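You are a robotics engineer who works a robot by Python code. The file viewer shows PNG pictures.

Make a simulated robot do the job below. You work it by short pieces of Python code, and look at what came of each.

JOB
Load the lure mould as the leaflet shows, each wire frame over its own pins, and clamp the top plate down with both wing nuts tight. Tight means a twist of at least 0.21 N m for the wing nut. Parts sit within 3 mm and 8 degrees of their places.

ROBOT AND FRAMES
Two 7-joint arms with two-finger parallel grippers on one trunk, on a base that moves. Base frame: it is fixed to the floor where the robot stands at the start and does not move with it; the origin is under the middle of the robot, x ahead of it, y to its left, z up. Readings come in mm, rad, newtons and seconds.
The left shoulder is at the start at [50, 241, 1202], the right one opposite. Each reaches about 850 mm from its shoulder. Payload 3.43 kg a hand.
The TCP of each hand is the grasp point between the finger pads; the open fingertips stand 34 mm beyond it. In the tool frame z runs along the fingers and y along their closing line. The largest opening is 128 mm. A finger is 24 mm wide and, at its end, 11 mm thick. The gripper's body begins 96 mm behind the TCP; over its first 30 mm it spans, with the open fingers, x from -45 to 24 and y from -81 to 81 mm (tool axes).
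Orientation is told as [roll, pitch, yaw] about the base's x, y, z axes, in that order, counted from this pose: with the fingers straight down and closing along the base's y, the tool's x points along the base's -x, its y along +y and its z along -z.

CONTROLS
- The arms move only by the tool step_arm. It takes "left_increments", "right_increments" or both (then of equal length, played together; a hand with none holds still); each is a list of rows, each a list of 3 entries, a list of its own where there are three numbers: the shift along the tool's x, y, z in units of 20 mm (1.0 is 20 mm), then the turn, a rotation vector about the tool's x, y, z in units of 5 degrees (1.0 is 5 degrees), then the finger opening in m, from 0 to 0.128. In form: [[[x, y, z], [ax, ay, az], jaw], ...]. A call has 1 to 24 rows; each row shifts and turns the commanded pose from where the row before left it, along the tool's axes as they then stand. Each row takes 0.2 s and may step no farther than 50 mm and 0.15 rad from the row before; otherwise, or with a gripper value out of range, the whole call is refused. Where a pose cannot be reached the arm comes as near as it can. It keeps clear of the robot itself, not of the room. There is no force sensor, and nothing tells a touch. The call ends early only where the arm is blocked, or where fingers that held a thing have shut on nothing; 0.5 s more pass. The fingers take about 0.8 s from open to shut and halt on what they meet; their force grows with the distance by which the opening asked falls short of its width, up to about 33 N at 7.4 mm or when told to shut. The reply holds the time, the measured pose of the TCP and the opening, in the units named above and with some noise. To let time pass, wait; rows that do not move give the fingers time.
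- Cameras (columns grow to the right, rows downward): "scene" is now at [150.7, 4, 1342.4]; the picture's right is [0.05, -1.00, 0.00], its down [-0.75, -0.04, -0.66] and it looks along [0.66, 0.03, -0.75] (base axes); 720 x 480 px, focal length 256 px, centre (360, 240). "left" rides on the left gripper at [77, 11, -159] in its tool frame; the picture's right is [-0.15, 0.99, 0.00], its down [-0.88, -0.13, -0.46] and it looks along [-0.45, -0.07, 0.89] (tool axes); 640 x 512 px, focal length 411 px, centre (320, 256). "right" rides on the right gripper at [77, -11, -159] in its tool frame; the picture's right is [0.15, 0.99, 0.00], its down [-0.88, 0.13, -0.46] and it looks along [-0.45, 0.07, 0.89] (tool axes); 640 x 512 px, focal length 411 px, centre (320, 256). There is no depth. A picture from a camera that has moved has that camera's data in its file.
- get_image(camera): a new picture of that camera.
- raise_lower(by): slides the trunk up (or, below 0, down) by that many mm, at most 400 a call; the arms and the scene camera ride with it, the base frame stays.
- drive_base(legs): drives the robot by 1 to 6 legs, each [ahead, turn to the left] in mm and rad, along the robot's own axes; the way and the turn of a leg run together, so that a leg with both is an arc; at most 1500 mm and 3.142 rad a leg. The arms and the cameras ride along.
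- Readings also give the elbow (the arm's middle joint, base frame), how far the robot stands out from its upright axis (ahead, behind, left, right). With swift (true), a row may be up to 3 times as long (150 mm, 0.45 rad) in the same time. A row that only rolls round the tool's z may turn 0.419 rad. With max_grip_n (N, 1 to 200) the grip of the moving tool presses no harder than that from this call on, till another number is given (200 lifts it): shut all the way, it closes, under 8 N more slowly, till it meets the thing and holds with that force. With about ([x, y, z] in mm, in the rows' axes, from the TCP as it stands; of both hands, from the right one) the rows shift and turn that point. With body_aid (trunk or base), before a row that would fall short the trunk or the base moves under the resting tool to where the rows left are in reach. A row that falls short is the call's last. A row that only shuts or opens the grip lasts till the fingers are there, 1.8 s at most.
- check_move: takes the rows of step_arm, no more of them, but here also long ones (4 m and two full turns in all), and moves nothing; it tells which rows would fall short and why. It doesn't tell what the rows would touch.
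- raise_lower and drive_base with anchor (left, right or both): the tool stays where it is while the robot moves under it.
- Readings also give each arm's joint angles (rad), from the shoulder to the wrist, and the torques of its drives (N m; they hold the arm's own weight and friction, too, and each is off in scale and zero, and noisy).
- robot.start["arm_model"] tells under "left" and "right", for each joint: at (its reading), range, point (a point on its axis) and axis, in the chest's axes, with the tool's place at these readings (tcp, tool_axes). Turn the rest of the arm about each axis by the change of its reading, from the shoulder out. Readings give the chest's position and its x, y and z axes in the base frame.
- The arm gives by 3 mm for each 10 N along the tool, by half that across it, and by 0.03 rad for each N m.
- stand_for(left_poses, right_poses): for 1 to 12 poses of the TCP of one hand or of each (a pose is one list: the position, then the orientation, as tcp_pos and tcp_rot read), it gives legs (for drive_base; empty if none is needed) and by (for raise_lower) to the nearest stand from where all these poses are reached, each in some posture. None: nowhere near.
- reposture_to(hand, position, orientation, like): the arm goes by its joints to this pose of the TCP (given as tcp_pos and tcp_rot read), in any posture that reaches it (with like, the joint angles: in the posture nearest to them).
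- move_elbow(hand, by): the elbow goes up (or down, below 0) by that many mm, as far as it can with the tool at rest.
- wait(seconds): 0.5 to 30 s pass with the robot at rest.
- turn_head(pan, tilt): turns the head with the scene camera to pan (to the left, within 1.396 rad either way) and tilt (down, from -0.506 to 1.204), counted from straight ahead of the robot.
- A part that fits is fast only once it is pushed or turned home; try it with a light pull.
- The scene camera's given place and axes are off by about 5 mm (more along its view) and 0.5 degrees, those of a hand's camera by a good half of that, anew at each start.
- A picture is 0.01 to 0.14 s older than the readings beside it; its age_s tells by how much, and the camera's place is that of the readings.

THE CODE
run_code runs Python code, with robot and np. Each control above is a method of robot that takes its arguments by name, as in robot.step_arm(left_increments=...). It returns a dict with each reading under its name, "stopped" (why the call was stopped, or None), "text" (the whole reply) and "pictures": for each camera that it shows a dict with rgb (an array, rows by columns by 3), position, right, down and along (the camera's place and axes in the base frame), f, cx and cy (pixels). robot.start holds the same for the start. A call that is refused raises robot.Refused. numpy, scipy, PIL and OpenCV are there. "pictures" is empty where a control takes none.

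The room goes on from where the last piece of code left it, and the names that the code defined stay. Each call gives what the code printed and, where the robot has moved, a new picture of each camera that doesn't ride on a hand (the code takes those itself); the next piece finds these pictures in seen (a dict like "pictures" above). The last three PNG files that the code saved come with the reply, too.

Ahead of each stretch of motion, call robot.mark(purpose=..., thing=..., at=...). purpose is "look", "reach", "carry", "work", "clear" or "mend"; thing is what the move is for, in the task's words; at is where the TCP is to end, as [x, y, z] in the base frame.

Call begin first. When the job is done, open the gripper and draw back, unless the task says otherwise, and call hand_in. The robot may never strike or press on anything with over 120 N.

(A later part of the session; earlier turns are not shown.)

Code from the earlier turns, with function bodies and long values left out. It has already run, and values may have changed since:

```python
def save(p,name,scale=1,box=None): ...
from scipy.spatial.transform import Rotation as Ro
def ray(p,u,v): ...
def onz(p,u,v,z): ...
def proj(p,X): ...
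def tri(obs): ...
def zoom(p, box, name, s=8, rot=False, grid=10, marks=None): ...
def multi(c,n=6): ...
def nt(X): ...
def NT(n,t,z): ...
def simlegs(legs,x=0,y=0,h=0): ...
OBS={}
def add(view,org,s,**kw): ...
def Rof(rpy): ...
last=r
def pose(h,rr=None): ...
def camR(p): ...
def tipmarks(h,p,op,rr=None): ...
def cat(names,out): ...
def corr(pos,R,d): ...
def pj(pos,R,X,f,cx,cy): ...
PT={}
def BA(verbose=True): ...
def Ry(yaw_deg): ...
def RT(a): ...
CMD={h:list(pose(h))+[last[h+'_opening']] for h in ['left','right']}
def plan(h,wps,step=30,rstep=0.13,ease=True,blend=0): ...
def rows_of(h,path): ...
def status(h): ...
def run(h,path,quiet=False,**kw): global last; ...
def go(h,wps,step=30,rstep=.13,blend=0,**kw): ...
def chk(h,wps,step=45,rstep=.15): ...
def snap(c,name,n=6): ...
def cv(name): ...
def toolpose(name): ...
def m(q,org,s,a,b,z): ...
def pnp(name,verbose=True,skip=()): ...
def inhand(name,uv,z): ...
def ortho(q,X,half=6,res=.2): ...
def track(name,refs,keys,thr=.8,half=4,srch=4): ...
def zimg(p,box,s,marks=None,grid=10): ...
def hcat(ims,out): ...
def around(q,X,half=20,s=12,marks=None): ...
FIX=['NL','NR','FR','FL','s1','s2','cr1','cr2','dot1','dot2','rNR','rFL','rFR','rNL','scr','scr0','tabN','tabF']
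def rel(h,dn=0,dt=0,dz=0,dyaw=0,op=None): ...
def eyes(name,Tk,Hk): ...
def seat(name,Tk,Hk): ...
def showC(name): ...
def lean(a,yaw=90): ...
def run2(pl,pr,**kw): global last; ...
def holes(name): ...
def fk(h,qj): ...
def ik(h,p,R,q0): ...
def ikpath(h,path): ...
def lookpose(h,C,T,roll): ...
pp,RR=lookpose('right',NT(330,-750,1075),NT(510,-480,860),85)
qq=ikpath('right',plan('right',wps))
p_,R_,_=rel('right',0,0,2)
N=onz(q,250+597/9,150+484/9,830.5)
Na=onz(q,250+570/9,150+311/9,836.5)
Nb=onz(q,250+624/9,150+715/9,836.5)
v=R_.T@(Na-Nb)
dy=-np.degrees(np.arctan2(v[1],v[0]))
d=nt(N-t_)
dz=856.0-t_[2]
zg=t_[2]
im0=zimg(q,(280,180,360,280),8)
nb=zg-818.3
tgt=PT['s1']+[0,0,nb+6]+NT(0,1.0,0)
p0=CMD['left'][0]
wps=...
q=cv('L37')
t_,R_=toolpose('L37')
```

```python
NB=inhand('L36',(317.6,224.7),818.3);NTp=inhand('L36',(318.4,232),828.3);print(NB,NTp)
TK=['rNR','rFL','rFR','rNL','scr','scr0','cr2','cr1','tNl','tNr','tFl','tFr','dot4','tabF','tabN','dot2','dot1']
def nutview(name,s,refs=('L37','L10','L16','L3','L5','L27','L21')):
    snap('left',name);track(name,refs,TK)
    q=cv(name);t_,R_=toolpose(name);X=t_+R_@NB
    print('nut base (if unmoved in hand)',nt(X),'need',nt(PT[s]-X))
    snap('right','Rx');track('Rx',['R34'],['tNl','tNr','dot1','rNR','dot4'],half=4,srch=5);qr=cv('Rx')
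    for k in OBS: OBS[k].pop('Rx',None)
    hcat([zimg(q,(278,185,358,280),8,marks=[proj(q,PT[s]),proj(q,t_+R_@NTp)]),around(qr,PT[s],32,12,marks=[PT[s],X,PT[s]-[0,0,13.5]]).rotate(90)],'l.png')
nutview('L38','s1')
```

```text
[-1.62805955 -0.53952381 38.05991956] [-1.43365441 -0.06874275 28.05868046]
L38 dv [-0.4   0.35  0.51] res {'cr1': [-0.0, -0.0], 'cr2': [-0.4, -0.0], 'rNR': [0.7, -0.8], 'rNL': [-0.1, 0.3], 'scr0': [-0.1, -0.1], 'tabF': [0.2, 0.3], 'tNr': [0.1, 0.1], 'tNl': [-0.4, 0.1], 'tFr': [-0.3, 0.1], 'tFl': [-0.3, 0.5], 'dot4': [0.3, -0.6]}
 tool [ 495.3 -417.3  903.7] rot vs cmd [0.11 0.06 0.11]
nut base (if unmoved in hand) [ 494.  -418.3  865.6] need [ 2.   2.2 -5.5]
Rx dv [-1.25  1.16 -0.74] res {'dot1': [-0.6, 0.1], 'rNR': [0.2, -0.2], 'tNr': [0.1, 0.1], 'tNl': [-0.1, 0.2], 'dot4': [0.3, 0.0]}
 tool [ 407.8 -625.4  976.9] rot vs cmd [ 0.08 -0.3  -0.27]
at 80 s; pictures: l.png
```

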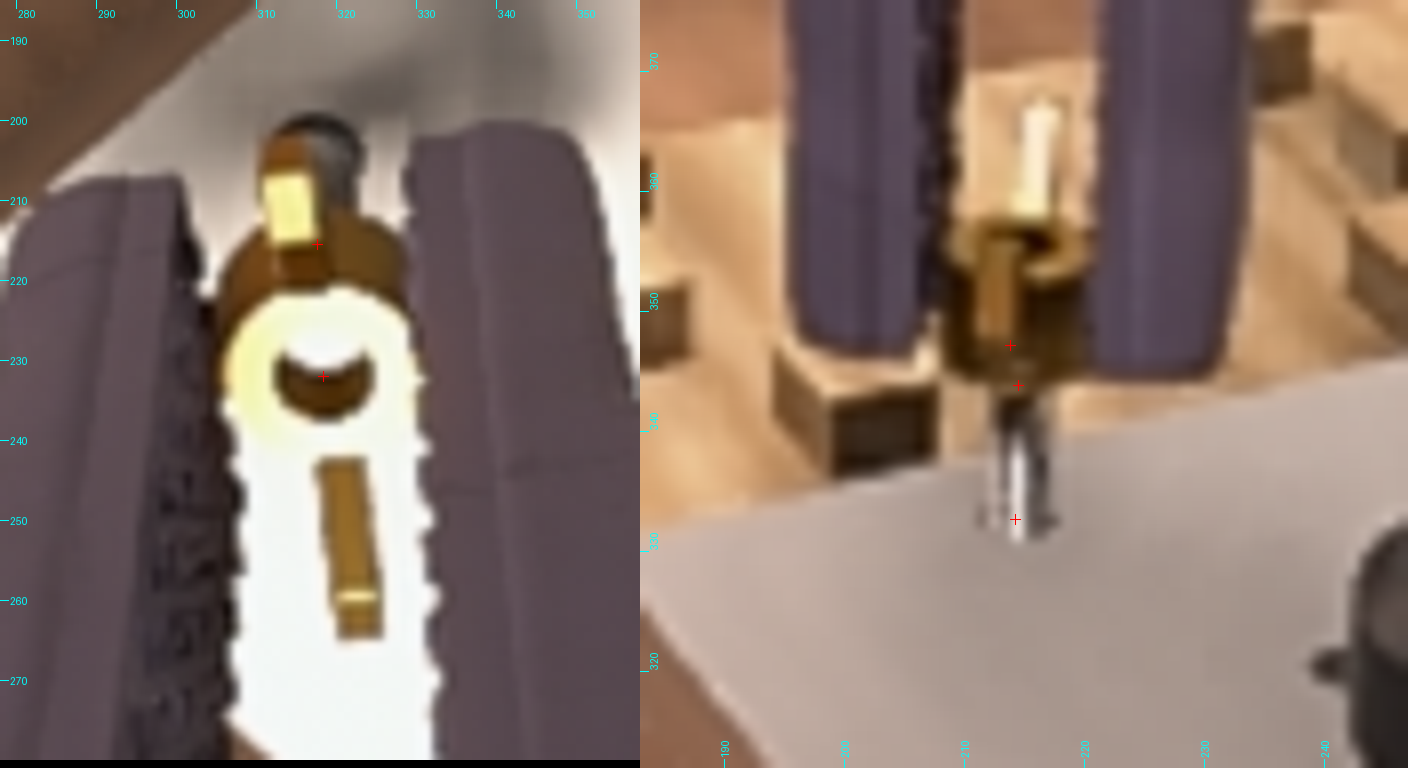

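```python
NB=np.array([-1.5,-.3,38.06])
go('left',[rel('left',1.8,2.1,-5)],step=3)
nutview('L39','s1')
```

```text
left meas [ 496.2 -414.2  901.2] cmd [ 497.7 -413.   899.2] rot err [ 0.04 -0.07  0.06] open 12.7 q [1.557, 0.552, -1.784, 2.068, -1.688, 1.386, 2.894] tq [12.37, -1.11, 5.92, 0.08, -0.04, 0.08, 0.0] t 80.7 stopped None
L39 dv [-0.01  0.1  -0.09] res {'cr1': [-0.4, -0.2], 'cr2': [-0.3, 0.0], 'rNR': [0.7, -0.9], 'rNL': [-0.0, 0.3], 'scr0': [-0.1, -0.2], 'tabF': [0.2, 0.5], 'tNr': [0.1, 0.3], 'tNl': [-0.1, 0.2], 'tFr': [-0.1, 0.2], 'tFl': [-0.2, 0.4], 'dot4': [0.4, -0.5]}
 tool [ 497.7 -414.3  900.3] rot vs cmd [ 0.13 -0.04  0.02]
nut base (if unmoved in hand) [ 496.6 -415.4  862.2] need [-0.7 -0.8 -2.1]
Rx dv [-1.19  1.15 -0.73] res {'dot1': [-0.5, 0.1], 'rNR': [0.2, -0.3], 'tNr': [0.1, 0.0], 'tNl': [-0.0, 0.2], 'dot4': [0.1, 0.2]}
 tool [ 407.7 -625.6  976.8] rot vs cmd [ 0.07 -0.26 -0.31]
at 81 s; pictures: scene, l.png
```

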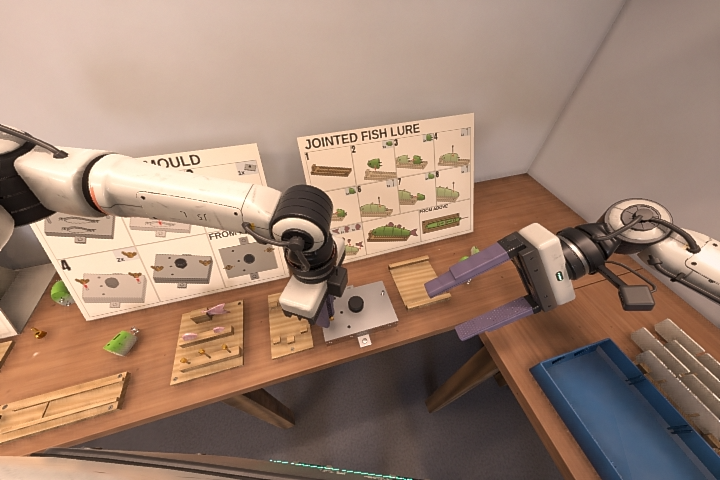

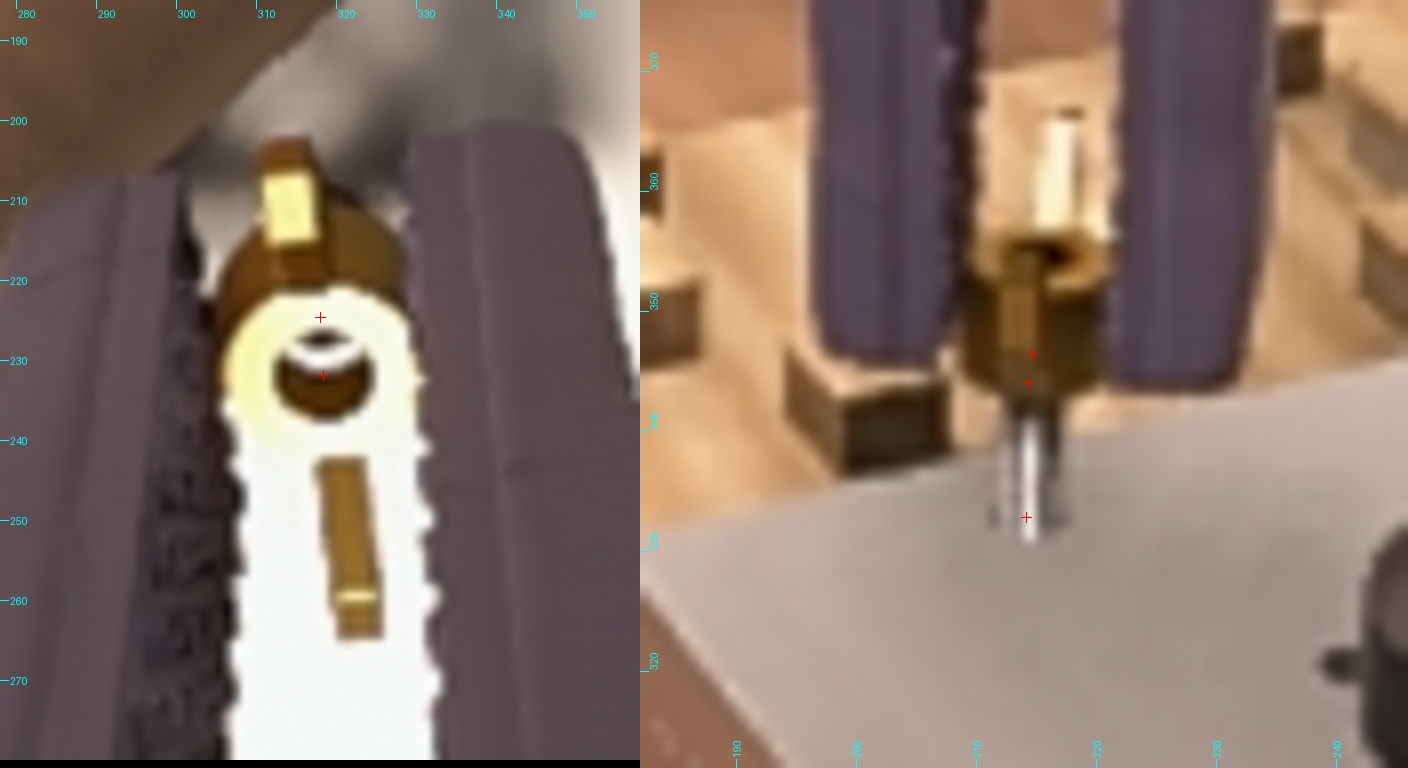

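```python
go('left',[rel('left',-.6,-.7,-1.0),rel('left',-.6,-.7,-4.7)],step=1.6)
nutview('L40','s1')
```

```text
left meas [ 496.3 -415.1  895.4] cmd [ 497.1 -413.7  894.5] rot err [ 0.06 -0.01  0.06] open 12.7 q [1.56, 0.545, -1.808, 2.065, -1.695, 1.365, 2.899] tq [11.51, -1.18, 5.66, -0.15, -0.1, -0.01, 0.0] t 82.0 stopped None
L40 dv [-0.01  0.08  0.61] res {'cr1': [-0.5, -0.2], 'cr2': [-0.4, 0.1], 'rNR': [0.7, -0.8], 'rNL': [-0.2, 0.2], 'scr0': [-0.1, -0.1], 'tabF': [0.4, 0.4], 'tNr': [0.1, 0.1], 'tNl': [-0.0, 0.1], 'tFr': [-0.1, 0.1], 'tFl': [-0.3, 0.6], 'dot4': [0.2, -0.5]}
 tool [ 496.8 -414.6  894.5] rot vs cmd [0.17 0.   0.02]
nut base (if unmoved in hand) [ 495.7 -415.6  856.4] need [ 0.2 -0.5  3.7]
Rx dv [-1.23  1.17 -0.78] res {'dot1': [-0.5, 0.1], 'rNR': [0.2, -0.3], 'tNr': [0.1, 0.1], 'tNl': [-0.0, 0.2], 'dot4': [0.1, 0.2]}
 tool [ 407.8 -625.6  976.8] rot vs cmd [ 0.06 -0.26 -0.31]
at 82 s; pictures: scene, l.png
```

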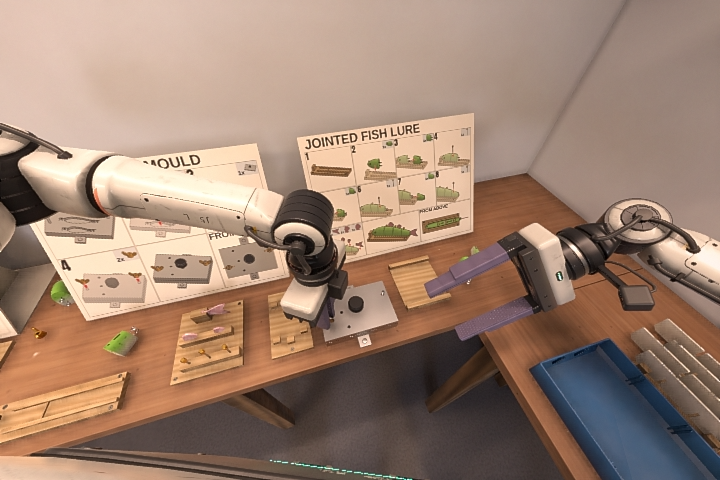

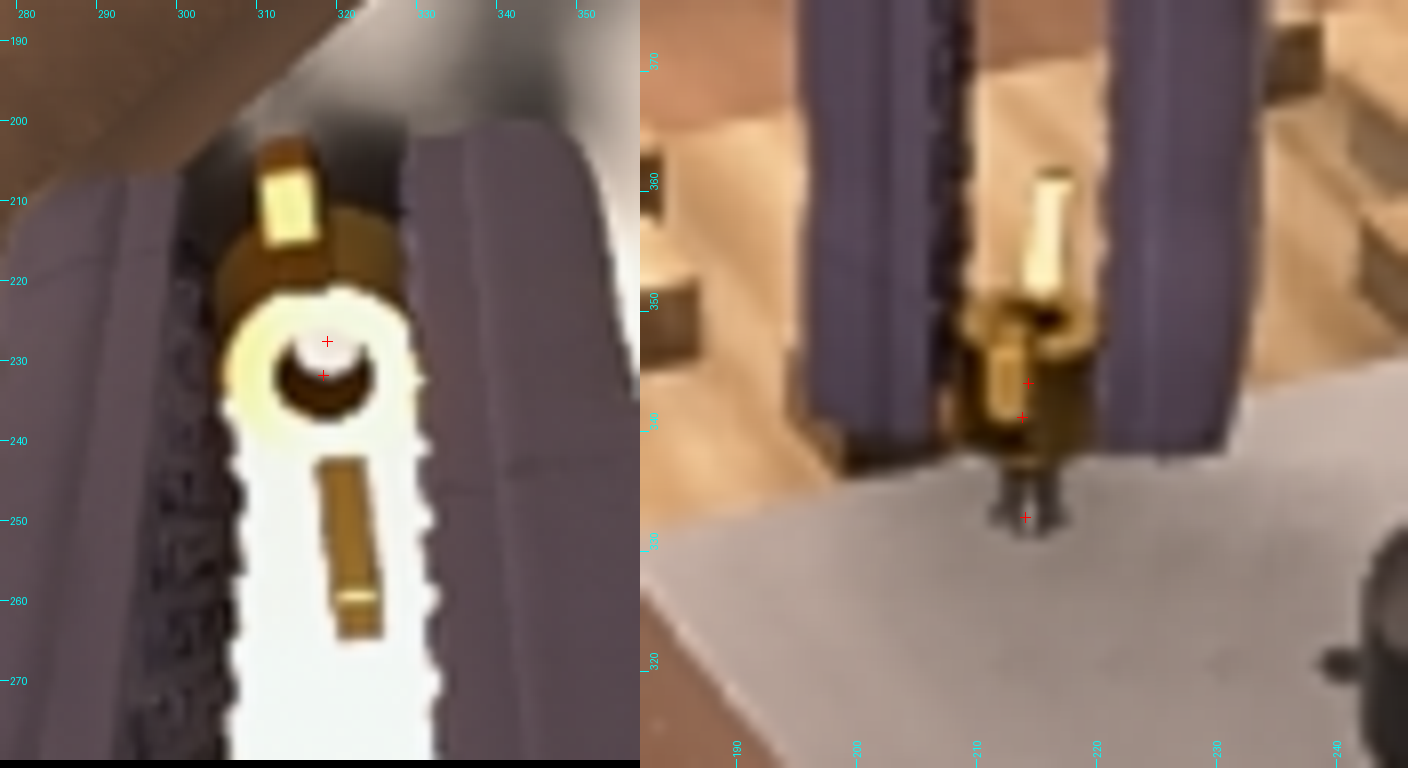

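```python
go('left',[rel('left',0.1,-.3,-3.5)],step=1.8)
nutview('L41','s1')
```

```text
left meas [ 496.3 -415.3  891.4] cmd [ 497.2 -414.   891. ] rot err [ 0.06 -0.01  0.06] open 12.7 q [1.553, 0.543, -1.813, 2.059, -1.703, 1.36, 2.897] tq [11.52, -1.8, 5.63, -0.19, -0.15, 0.03, 0.0] t 83.0 stopped None
L41 dv [-0.22 -0.03  0.16] res {'cr1': [-0.3, -0.2], 'cr2': [-0.4, 0.1], 'rNR': [0.8, -0.8], 'rNL': [-0.1, 0.4], 'scr0': [-0.2, -0.1], 'tabF': [0.5, 0.3], 'tNr': [0.0, 0.1], 'tNl': [-0.4, 0.2], 'tFr': [-0.0, 0.1], 'tFl': [-0.3, 0.4], 'dot4': [0.4, -0.6]}
 tool [ 497.6 -414.8  891. ] rot vs cmd [0.06 0.02 0.03]
nut base (if unmoved in hand) [ 496.5 -415.8  852.9] need [-0.6 -0.3  7.2]
Rx dv [-1.19  1.14 -0.76] res {'dot1': [-0.5, 0.1], 'rNR': [0.2, -0.3], 'tNr': [0.1, 0.0], 'tNl': [-0.1, 0.2], 'dot4': [0.1, 0.2]}
 tool [ 407.7 -625.6  976.9] rot vs cmd [ 0.07 -0.26 -0.3 ]
at 83 s; pictures: scene, l.png
```

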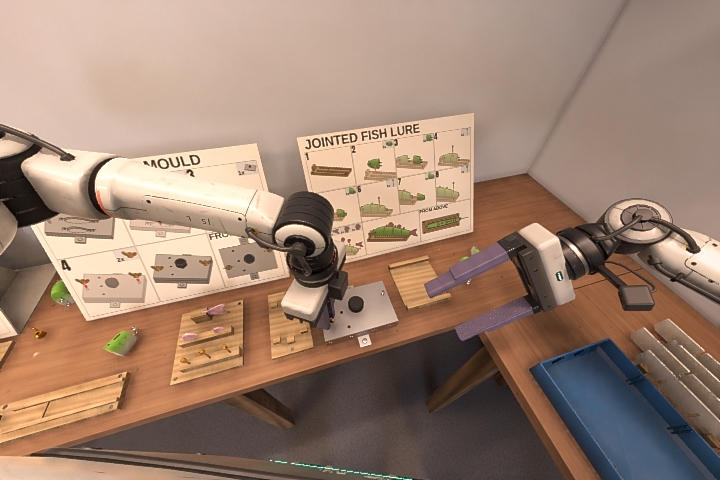

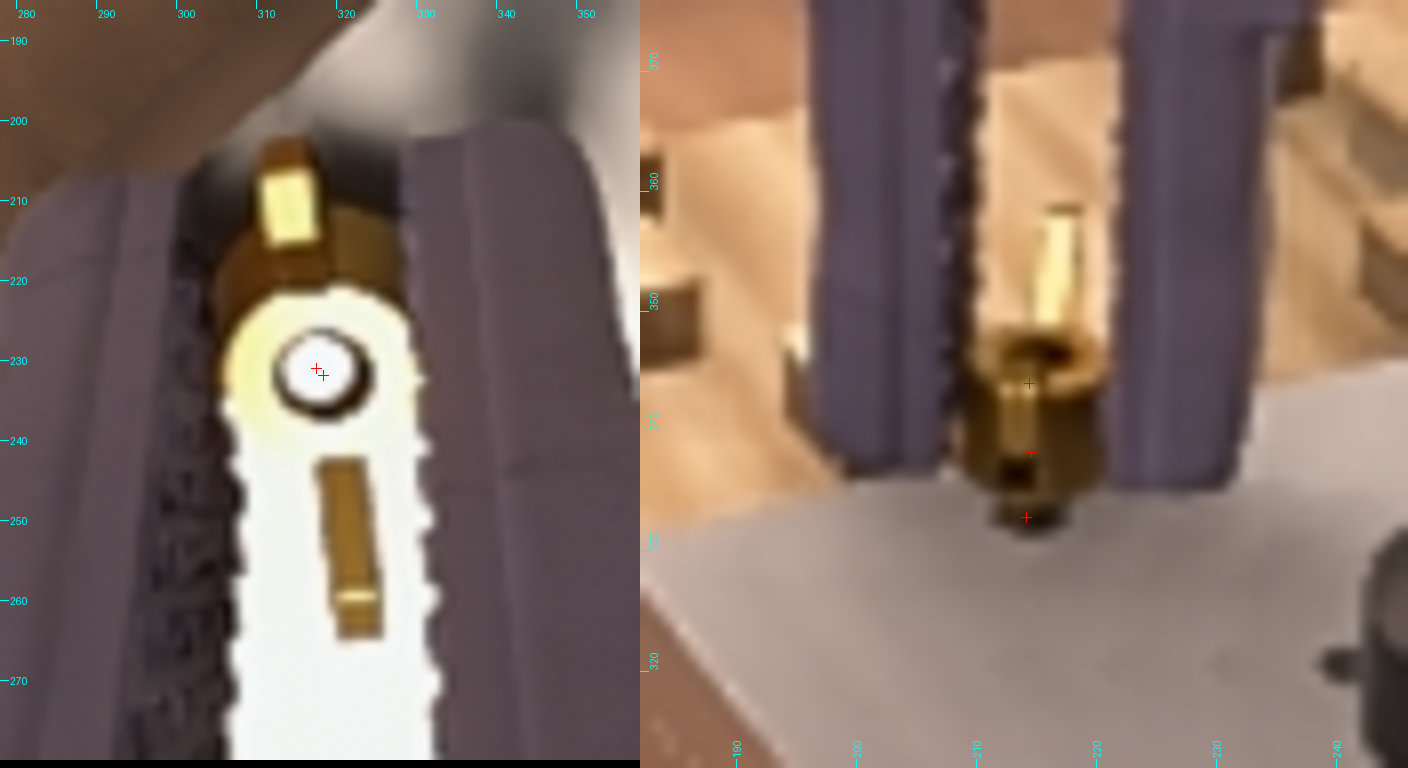

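```python
go('left',[rel('left',-.2,-.1,-5)],step=1.8)
nutview('L42','s1')
```

```text
left meas [ 496.4 -415.6  889.2] cmd [ 497.  -414.1  886. ] rot err [-0.02  0.18  0.06] open 12.8 q [1.548, 0.543, -1.815, 2.056, -1.705, 1.354, 2.892] tq [10.79, -0.56, 4.44, -0.81, -0.82, 0.21, -0.04] t 83.9 stopped None
L42 dv [ 0.12 -0.47  0.1 ] res {'cr1': [-0.4, -0.3], 'cr2': [-0.4, -0.0], 'rNR': [0.8, -0.8], 'rNL': [-0.2, 0.3], 'scr0': [-0.1, -0.2], 'tabF': [0.3, 0.5], 'tNr': [0.5, 0.2], 'tNl': [-0.3, 0.2], 'tFr': [-0.3, 0.2], 'tFl': [-0.3, 0.4], 'dot4': [0.4, -0.5]}
 tool [ 497.  -414.8  888.8] rot vs cmd [ 0.02  0.12 -0.  ]
nut base (if unmoved in hand) [ 495.8 -415.8  850.8] need [ 0.1 -0.3  9.3]
Rx dv [-1.26  1.18 -0.67] res {'dot1': [-0.6, 0.1], 'rNR': [0.2, -0.3], 'tNr': [0.1, 0.1], 'tNl': [-0.1, 0.3], 'dot4': [0.3, -0.1]}
 tool [ 407.3 -625.3  977. ] rot vs cmd [ 0.09 -0.33 -0.26]
at 84 s; pictures: scene, l.png
```

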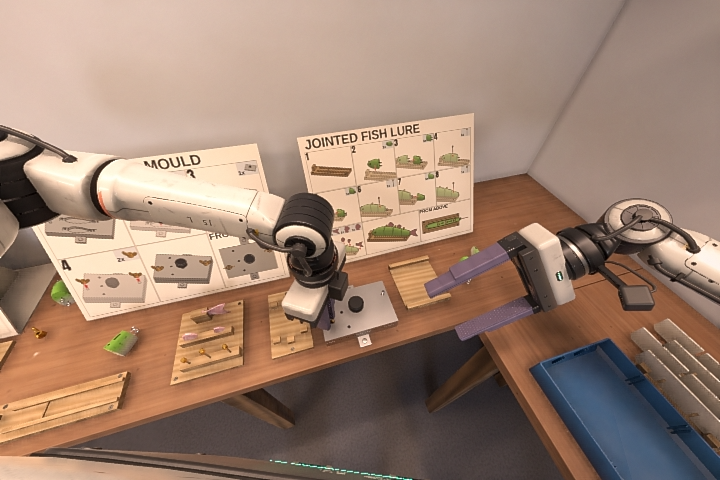

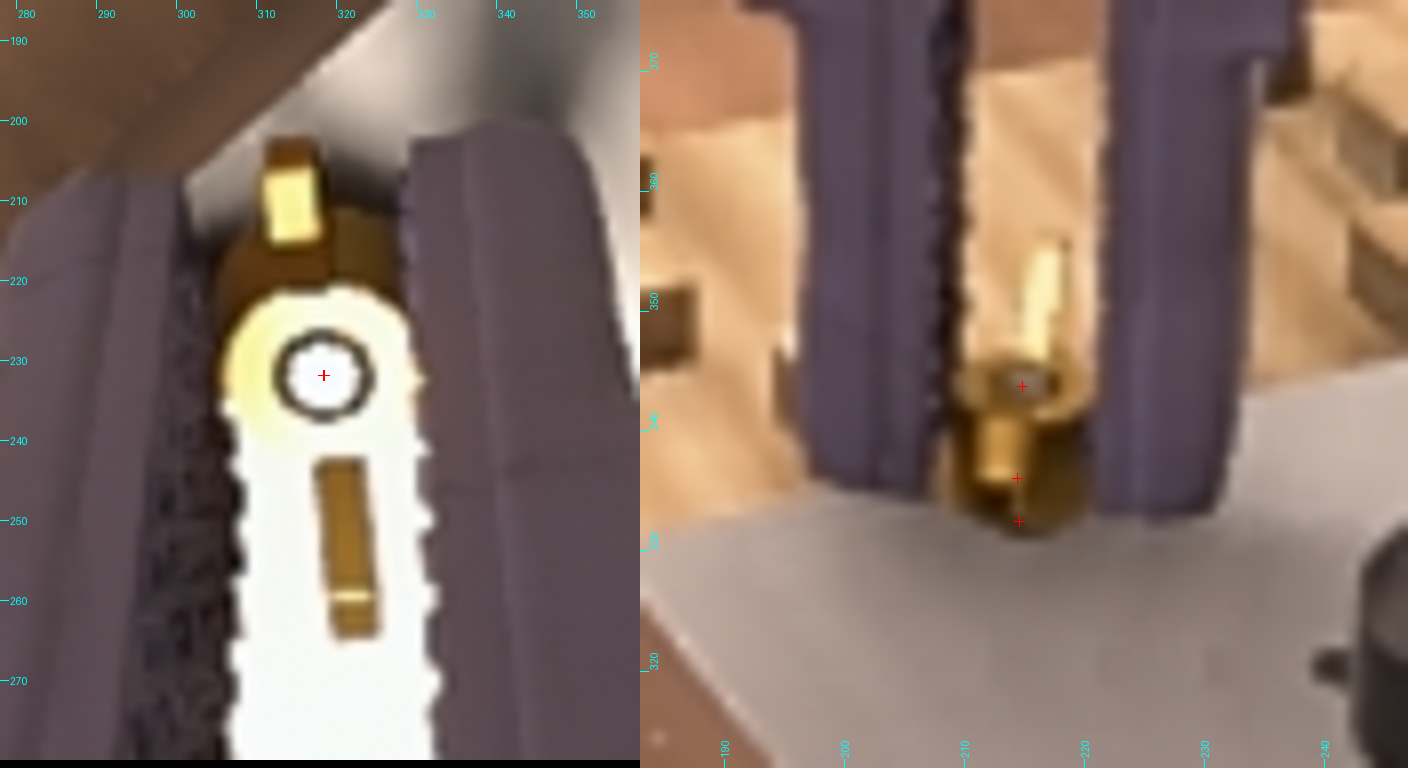

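```python
def spin(h,deg,ab=(0,0,0),per=.3,op=None,quiet=False,**kw):
    # deg>0: clockwise seen from above (= positive about tool z)
    global last
    n=int(np.ceil(abs(np.radians(deg))/per));w=np.ones(n)
    if n>2: w=np.r_[.5,np.ones(n-1),.5]
    w=w/w.sum()*deg
    op=CMD[h][2] if op is None else op
    rows=[[[0,0,0],[0,0,float(a/5)],op/1000] for a in w]
    ab=np.array(ab,float)
    if np.any(ab): kw['about']=ab.tolist()
    last=robot.step_arm(**{h+'_increments':rows},**kw)
    p,R,_=CMD[h];R2=R@Ro.from_euler('z',deg,degrees=True).as_matrix()
    CMD[h]=[p+R@ab-R2@ab,R2,op]
    if last['stopped']: print(last['text']);CMD[h][0],CMD[h][1]=pose(h)
    if not quiet: status(h)
robot.mark(purpose="work",thing="first wing nut",at=CMD['left'][0].tolist())
AB=(-1.2,-.2,0)
try: spin('left',146,AB)
except robot.Refused as e:
    print('refused',e)
else: nutview('L43','s1')
```

```text
left meas [ 495.  -416.1  889.6] cmd [ 496.  -416.2  886. ] rot err [ 0.3  -0.13  0.28] open 12.7 q [1.635, 0.511, -1.906, 2.056, -1.663, 1.283, 0.368] tq [10.52, -1.98, 4.96, -0.02, -0.16, -0.88, -0.06] t 86.3 stopped None
L43 dv [ 0.27 -0.75 -0.19] res {'cr2': [0.1, 0.1], 'rFL': [0.1, 0.1], 'rFR': [0.2, -0.0], 'tabN': [-0.6, 0.4], 'tabF': [0.3, -0.0], 'tNr': [0.3, -0.4], 'tNl': [-0.1, 0.1], 'tFr': [0.1, -0.6], 'tFl': [0.4, 0.5], 'dot4': [-0.7, -0.1]}
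 tool [ 495.8 -418.   888.5] rot vs cmd [ 0.29 -0.05  0.25]
nut base (if unmoved in hand) [ 496.2 -416.3  850.4] need [-0.3  0.2  9.7]
Rx dv [-1.26  1.15 -0.78] res {'dot1': [-0.6, 0.1], 'rNR': [0.2, -0.3], 'tNr': [0.1, 0.1], 'tNl': [-0.2, 0.3], 'dot4': [0.3, 0.1]}
 tool [ 407.7 -625.4  977. ] rot vs cmd [ 0.08 -0.3  -0.27]
at 86 s; pictures: scene, l.png
```

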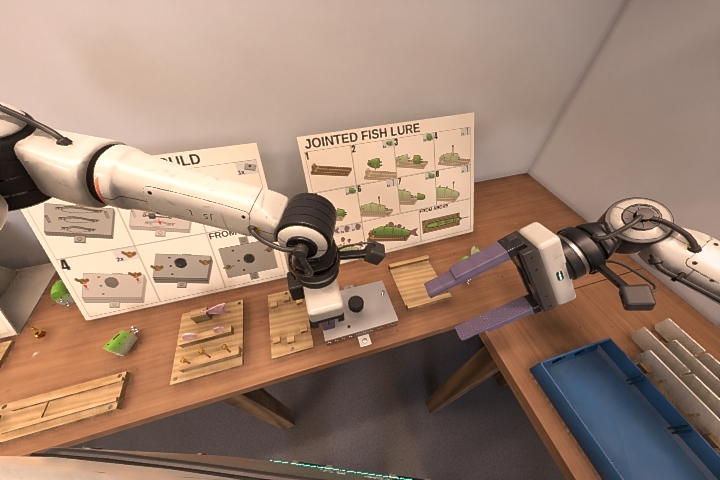

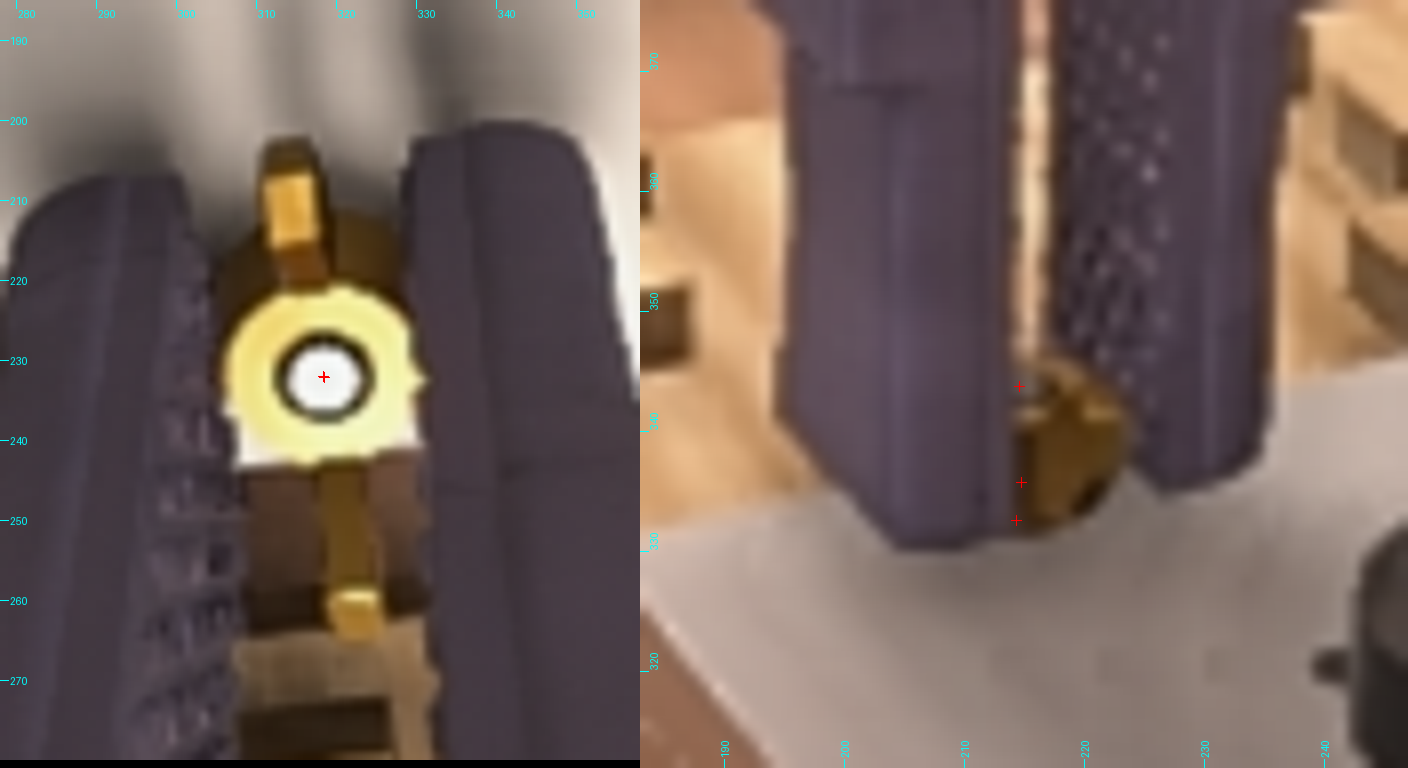

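```python
spin('left',180,AB)
nutview('L44','s1')
```

```text
left meas [ 495.1 -414.3  889. ] cmd [ 496.4 -413.8  886. ] rot err [-0.28  0.08  0.2 ] open 12.8 q [1.696, 0.504, -1.981, 2.061, -1.637, 1.208, -2.777] tq [11.19, -0.93, 4.33, -0.38, -0.19, 0.22, -0.08] t 89.0 stopped None
L44 dv [-0.66 -0.4   1.21] res {'cr1': [-0.1, -0.1], 'cr2': [-0.3, 0.0], 'rNR': [0.9, -0.2], 'rFR': [-0.4, -0.5], 'scr0': [-0.2, 0.1], 'tabF': [0.4, 0.0], 'tFr': [-0.1, 0.2], 'tFl': [-0.9, 0.5], 'dot4': [0.5, -0.1]}
 tool [ 496.2 -414.2  887.8] rot vs cmd [-0.27  0.1   0.19]
nut base (if unmoved in hand) [ 495.8 -415.9  849.7] need [ 0.2 -0.2 10.4]
Rx dv [-1.19  1.11 -0.77] res {'dot1': [-0.5, 0.1], 'rNR': [0.2, -0.3], 'tNr': [0.1, 0.1], 'tNl': [-0.0, 0.1], 'dot4': [0.1, 0.2]}
 tool [ 407.6 -625.6  976.8] rot vs cmd [ 0.09 -0.27 -0.31]
at 89 s; pictures: scene, l.png
```

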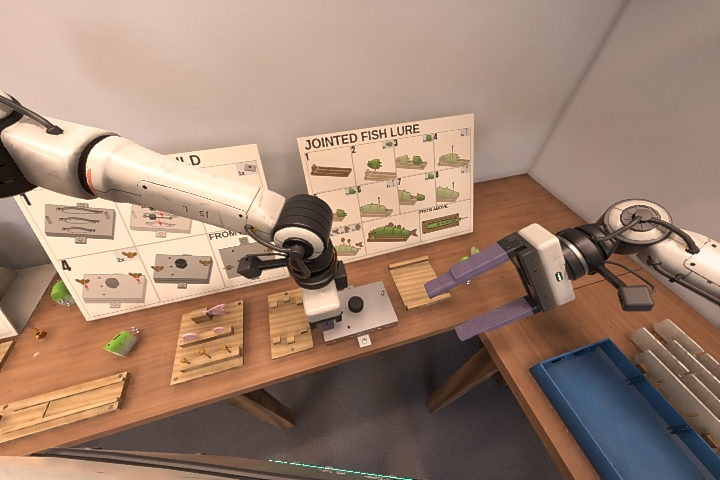

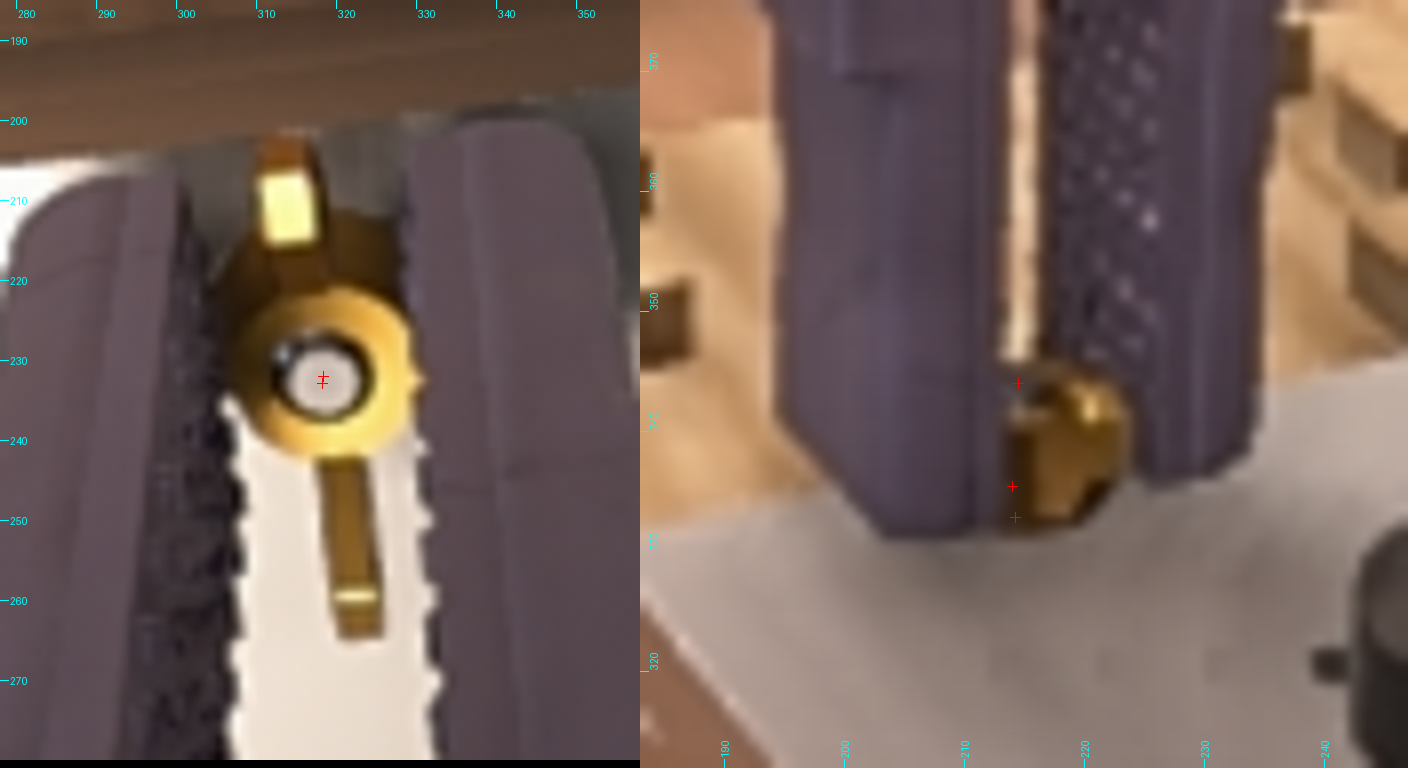

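```python
AX=CMD['left'][0]+CMD['left'][1]@np.array(AB);AX[2]=886.5;print(nt(AX))
go('left',[(None,None,43)],quiet=True)
go('left',[(AX,Ro.from_euler('z',7,degrees=True).as_matrix()@CMD['left'][1],43)],quiet=True)
spin('left',-263,per=.41)
go('left',[(None,None,0)],max_grip_n=10)
NB=np.array([0,0,38.06]);NTp=np.array([0,0,28.06])
nutview('L45','s1')
```

```text
[ 496.2 -415.   886.5]
left meas [ 494.7 -415.3  889. ] cmd [ 496.2 -415.   886.5] rot err [-0.23 -0.03 -0.04] open 42.9 q [1.581, 0.534, -1.855, 2.058, -1.695, 1.316, 1.923] tq [11.68, -1.24, 5.7, 0.09, -0.08, 0.01, 0.05] t 93.3 stopped None
left meas [ 494.8 -414.8  889. ] cmd [ 496.2 -415.   886.5] rot err [-0.1   0.09  0.25] open 31.5 q [1.583, 0.532, -1.855, 2.056, -1.695, 1.319, 1.927] tq [12.08, -2.41, 6.41, -0.05, -0.16, -0.62, 0.01] t 94.8 stopped None
L45 dv [-0.59 -0.27  0.74] res {'cr1': [0.0, -0.2], 'cr2': [-0.2, 0.2], 'dot2': [0.2, -0.0], 'rFL': [-0.3, 0.0], 'rNL': [0.1, -0.3], 'scr0': [0.2, 0.2], 'tabF': [-0.4, 0.1], 'tNr': [0.1, -0.1], 'tNl': [-0.5, 0.1], 'tFr': [0.3, -0.2], 'tFl': [0.3, 0.1]}
 tool [ 497.1 -416.1  888.3] rot vs cmd [-0.1  -0.03  0.19]
nut base (if unmoved in hand) [ 497.  -416.2  850.3] need [-1.1  0.1  9.8]
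Rx dv [-1.27  1.13 -0.73] res {'dot1': [-0.6, 0.1], 'rNR': [0.2, -0.2], 'tNr': [0.1, 0.1], 'tNl': [-0.2, 0.3], 'dot4': [0.3, 0.0]}
 tool [ 407.8 -625.3  976.9] rot vs cmd [ 0.07 -0.3  -0.26]
at 95 s; pictures: scene, l.png
```

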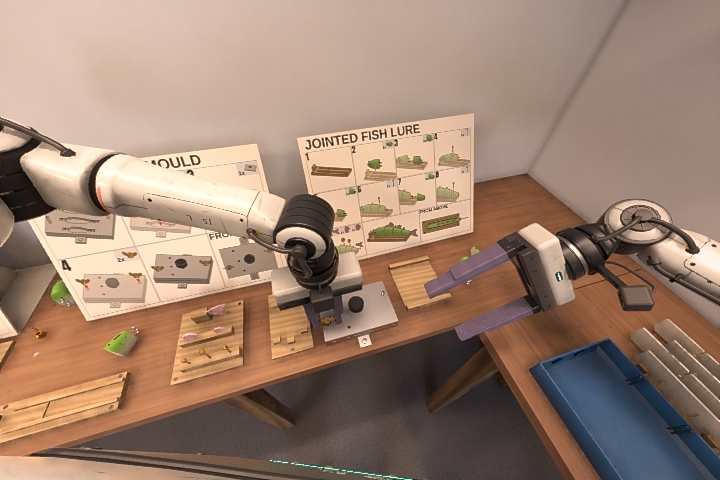

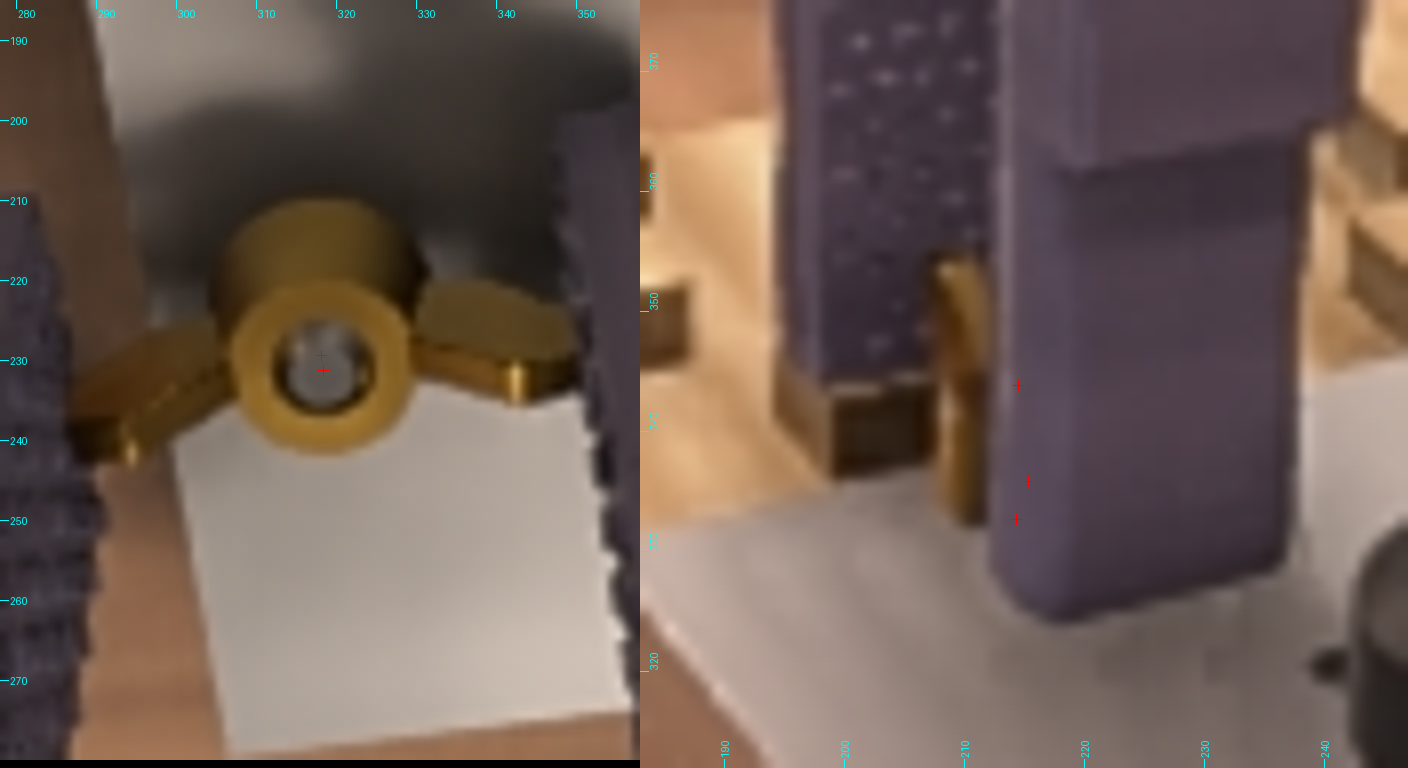

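```python
spin('left',270,per=.36)
nutview('L46','s1')
```

```text
left meas [ 495.  -416.1  887.1] cmd [ 496.2 -415.   886.5] rot err [0.26 0.29 0.03] open 31.5 q [1.695, 0.492, -1.983, 2.051, -1.634, 1.211, -2.779] tq [12.68, -1.92, 5.61, -0.53, -0.33, -0.02, -0.04] t 98.2 stopped None
L46 dv [-1.21  0.6   0.23] res {'cr1': [-0.2, -0.1], 'cr2': [-0.3, 0.1], 'rNR': [0.8, -0.2], 'rFR': [-0.2, -0.3], 'scr0': [-0.4, 0.1], 'tabF': [0.4, -0.1], 'tFr': [-0.2, 0.3], 'tFl': [-0.6, 0.5], 'dot4': [0.5, 0.0]}
 tool [ 496.3 -415.   886.5] rot vs cmd [0.06 0.31 0.09]
nut base (if unmoved in hand) [ 496.1 -414.9  848.4] need [-0.2 -1.2 11.7]
Rx dv [-1.23  1.09 -0.76] res {'dot1': [-0.6, 0.0], 'rNR': [0.1, -0.2], 'tNr': [0.1, 0.0], 'tNl': [-0.0, 0.3], 'dot4': [0.2, 0.2]}
 tool [ 407.6 -625.4  976.9] rot vs cmd [ 0.08 -0.28 -0.3 ]
at 98 s; pictures: scene, l.png
```

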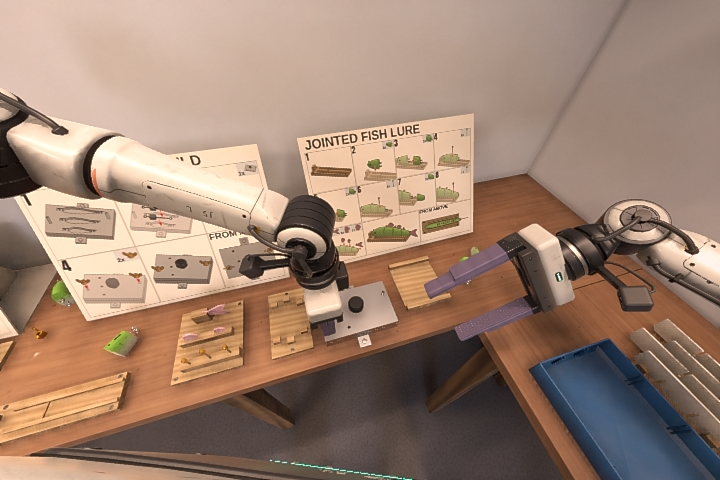

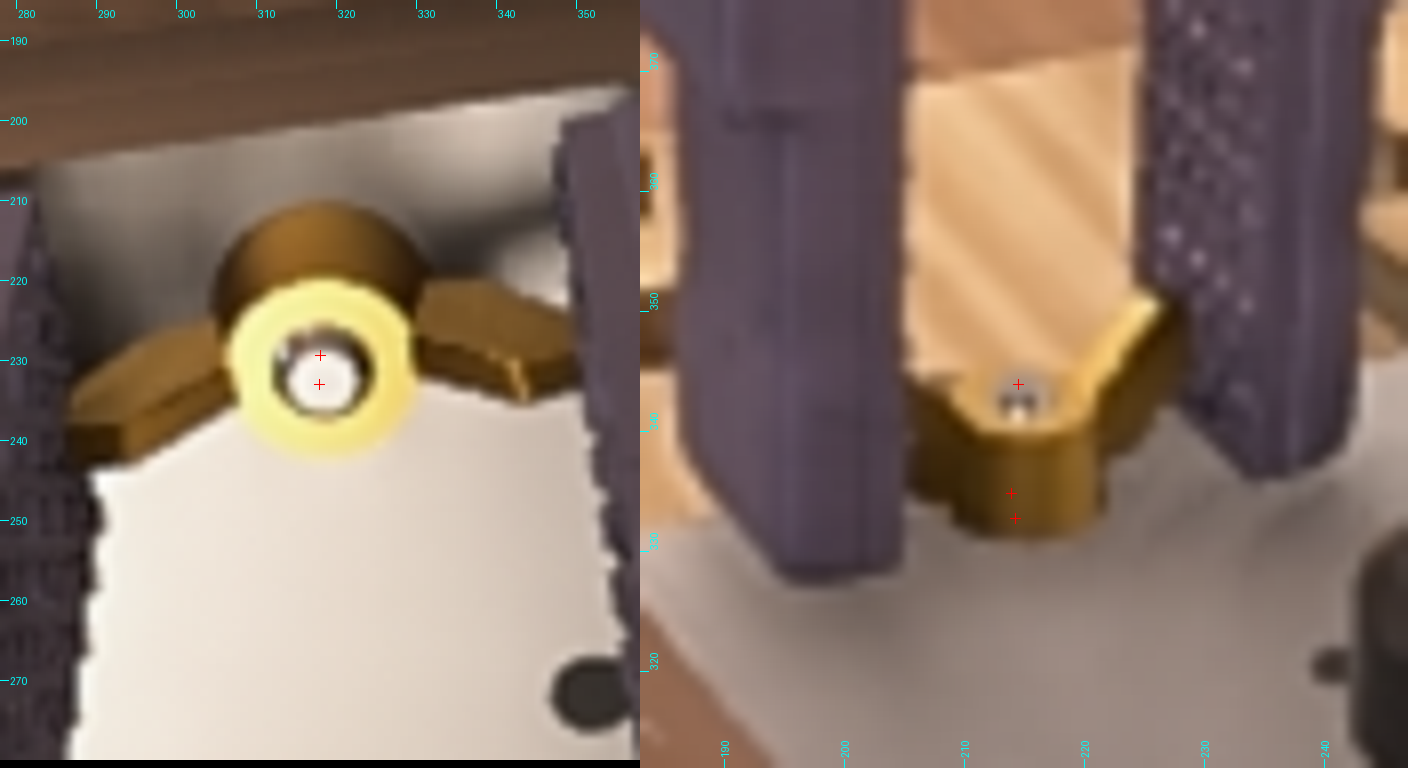

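```python
def regrip(back,z,force):
    AX[2]=z
    go('left',[(None,None,43)],quiet=True)
    p,R,_=CMD['left'];Rz=lambda a:Ro.from_euler('z',a,degrees=True).as_matrix()@R
    n=int(np.ceil((back-16)/23.4))
    path=[(AX.copy(),Rz(a),43) for a in [8]+list(np.linspace(8,back-8,n+1)[1:])+[back]]
    global last
    rows=rows_of('left',path)
    for r_ in rows[1:]: r_[0]=[0,0,0];r_[1][0]=r_[1][1]=0
    last=robot.step_arm(left_increments=rows);CMD['left']=list(path[-1])
    assert not last['stopped'],last['text']
    go('left',[(None,None,0)],max_grip_n=force)
regrip(270,884.8,10)
spin('left',180,per=.36)
nutview('L47','s1')
```

```text
left meas [ 496.5 -415.9  885.8] cmd [ 496.2 -415.   884.8] rot err [ 0.28 -0.08  0.13] open 13.5 q [1.581, 0.525, -1.859, 2.051, -1.696, 1.321, 1.927] tq [12.18, -2.62, 6.42, -0.2, -0.19, -0.64, 0.02] t 104.7 stopped None
left meas [ 494.7 -415.3  885.8] cmd [ 496.2 -415.   884.8] rot err [0.11 0.04 0.16] open 13.3 q [1.646, 0.504, -1.948, 2.051, -1.672, 1.239, -1.204] tq [13.0, -1.57, 5.45, -1.0, -0.77, 0.06, -0.03] t 107.1 stopped None
L47 dv [-1.57 -0.6  -0.31] res {'dot1': [0.4, 0.1], 'dot2': [0.0, -0.1], 'rNR': [-0.1, 0.5], 'rFL': [0.1, -0.2], 'rNL': [0.0, -0.1], 'scr0': [0.1, 0.1], 'tNr': [-0.4, -0.6], 'tNl': [-0.2, 0.1]}
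 tool [ 495.2 -416.2  885.2] rot vs cmd [0.   0.09 0.05]
nut base (if unmoved in hand) [ 495.1 -416.1  847.1] need [ 0.8 -0.  13. ]
Rx dv [-1.26  1.14 -0.77] res {'dot1': [-0.6, 0.1], 'rNR': [0.2, -0.2], 'tNr': [0.1, 0.0], 'tNl': [-0.1, 0.3], 'dot4': [0.3, 0.1]}
 tool [ 407.5 -625.5  977. ] rot vs cmd [ 0.09 -0.3  -0.29]
at 107 s; pictures: scene, l.png
```

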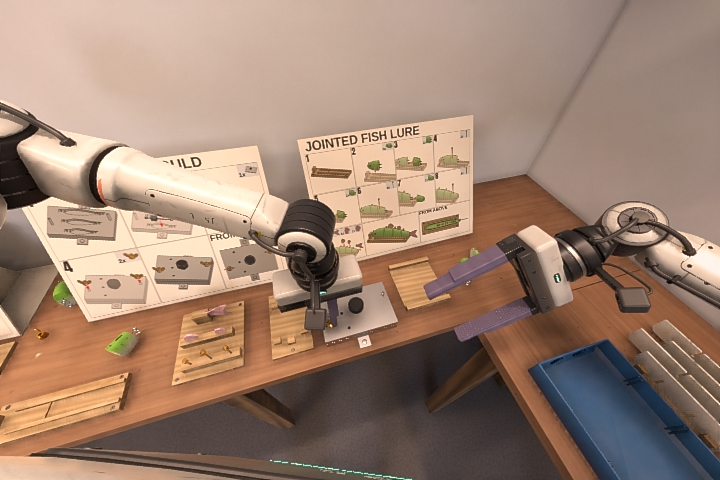

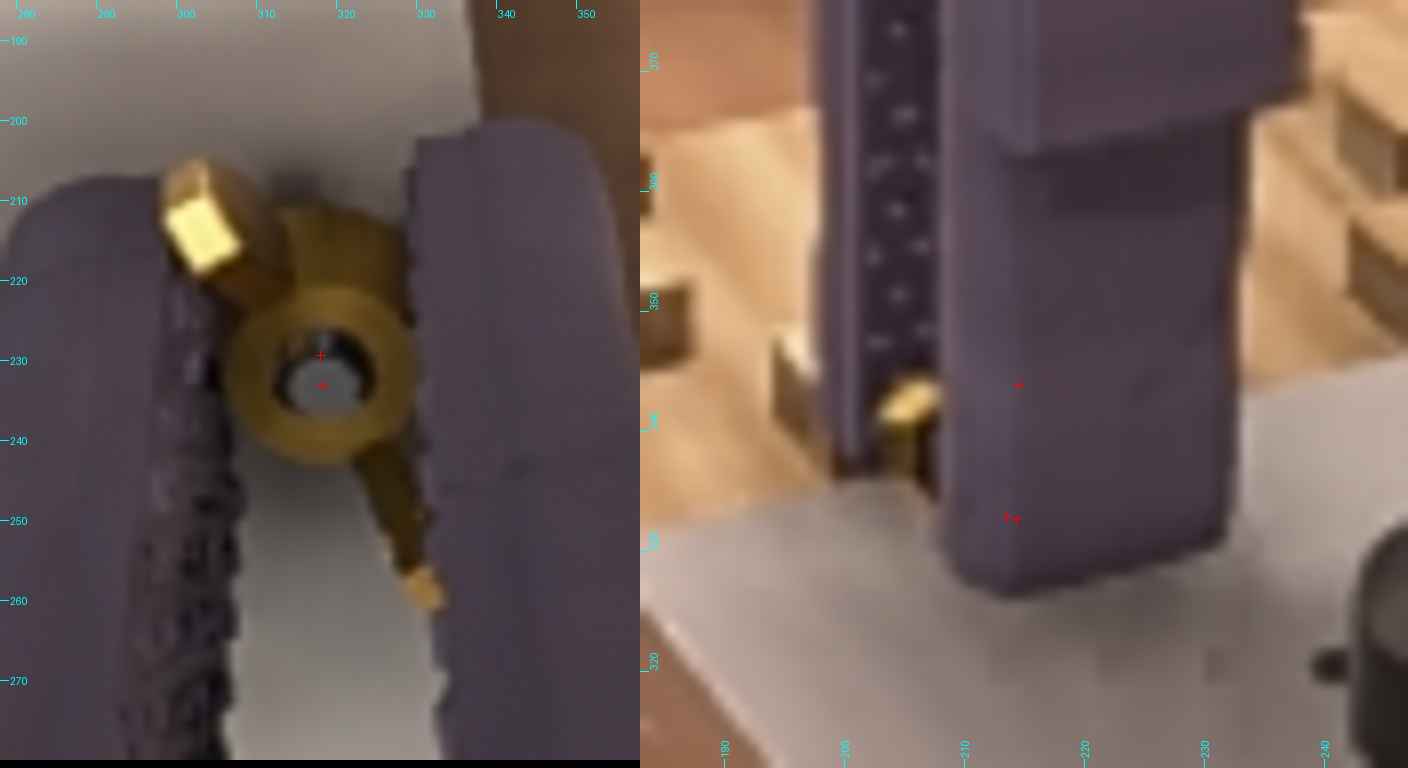

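```python
def tq(): return last['left_joint torques'][6]
for i in range(2):
    spin('left',45,per=.3)
    if tq()<-.15 or last['left_opening']>14.3: break
nutview('L48','s1')
```

```text
left meas [ 494.8 -415.1  885.7] cmd [ 496.2 -415.   884.8] rot err [-0.03  0.08  0.18] open 13.3 q [1.655, 0.504, -1.958, 2.051, -1.667, 1.229, -1.99] tq [12.2, -0.46, 4.72, -0.02, -0.13, 0.59, -0.04] t 108.2 stopped None
left meas [ 494.9 -415.2  885.5] cmd [ 496.2 -415.   884.8] rot err [-0.05  0.29  0.03] open 13.3 q [1.682, 0.49, -1.993, 2.047, -1.649, 1.197, -2.775] tq [11.44, -1.86, 4.64, -0.18, -0.08, -0.06, -0.06] t 109.3 stopped None
L48 dv [-0.27 -0.81 -0.24] res {'cr1': [-0.1, 0.1], 'cr2': [-0.3, 0.1], 'rNR': [0.8, -0.2], 'rFR': [-0.3, -0.5], 'scr0': [-0.4, 0.1], 'tabF': [0.5, -0.2], 'tFr': [-0.2, 0.3], 'tFl': [-0.6, 0.5], 'dot4': [0.6, -0.0]}
 tool [ 496.2 -415.3  884.7] rot vs cmd [0.05 0.23 0.14]
nut base (if unmoved in hand) [ 496.1 -415.3  846.7] need [-0.2 -0.9 13.4]
Rx dv [-1.23  1.19 -0.58] res {'dot1': [-0.6, 0.1], 'rNR': [0.3, -0.3], 'tNr': [0.1, 0.2], 'tNl': [-0.0, 0.2], 'dot4': [0.1, -0.1]}
 tool [ 407.7 -625.3  976.3] rot vs cmd [ 0.09 -0.22 -0.29]
at 109 s; pictures: scene, l.png
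```

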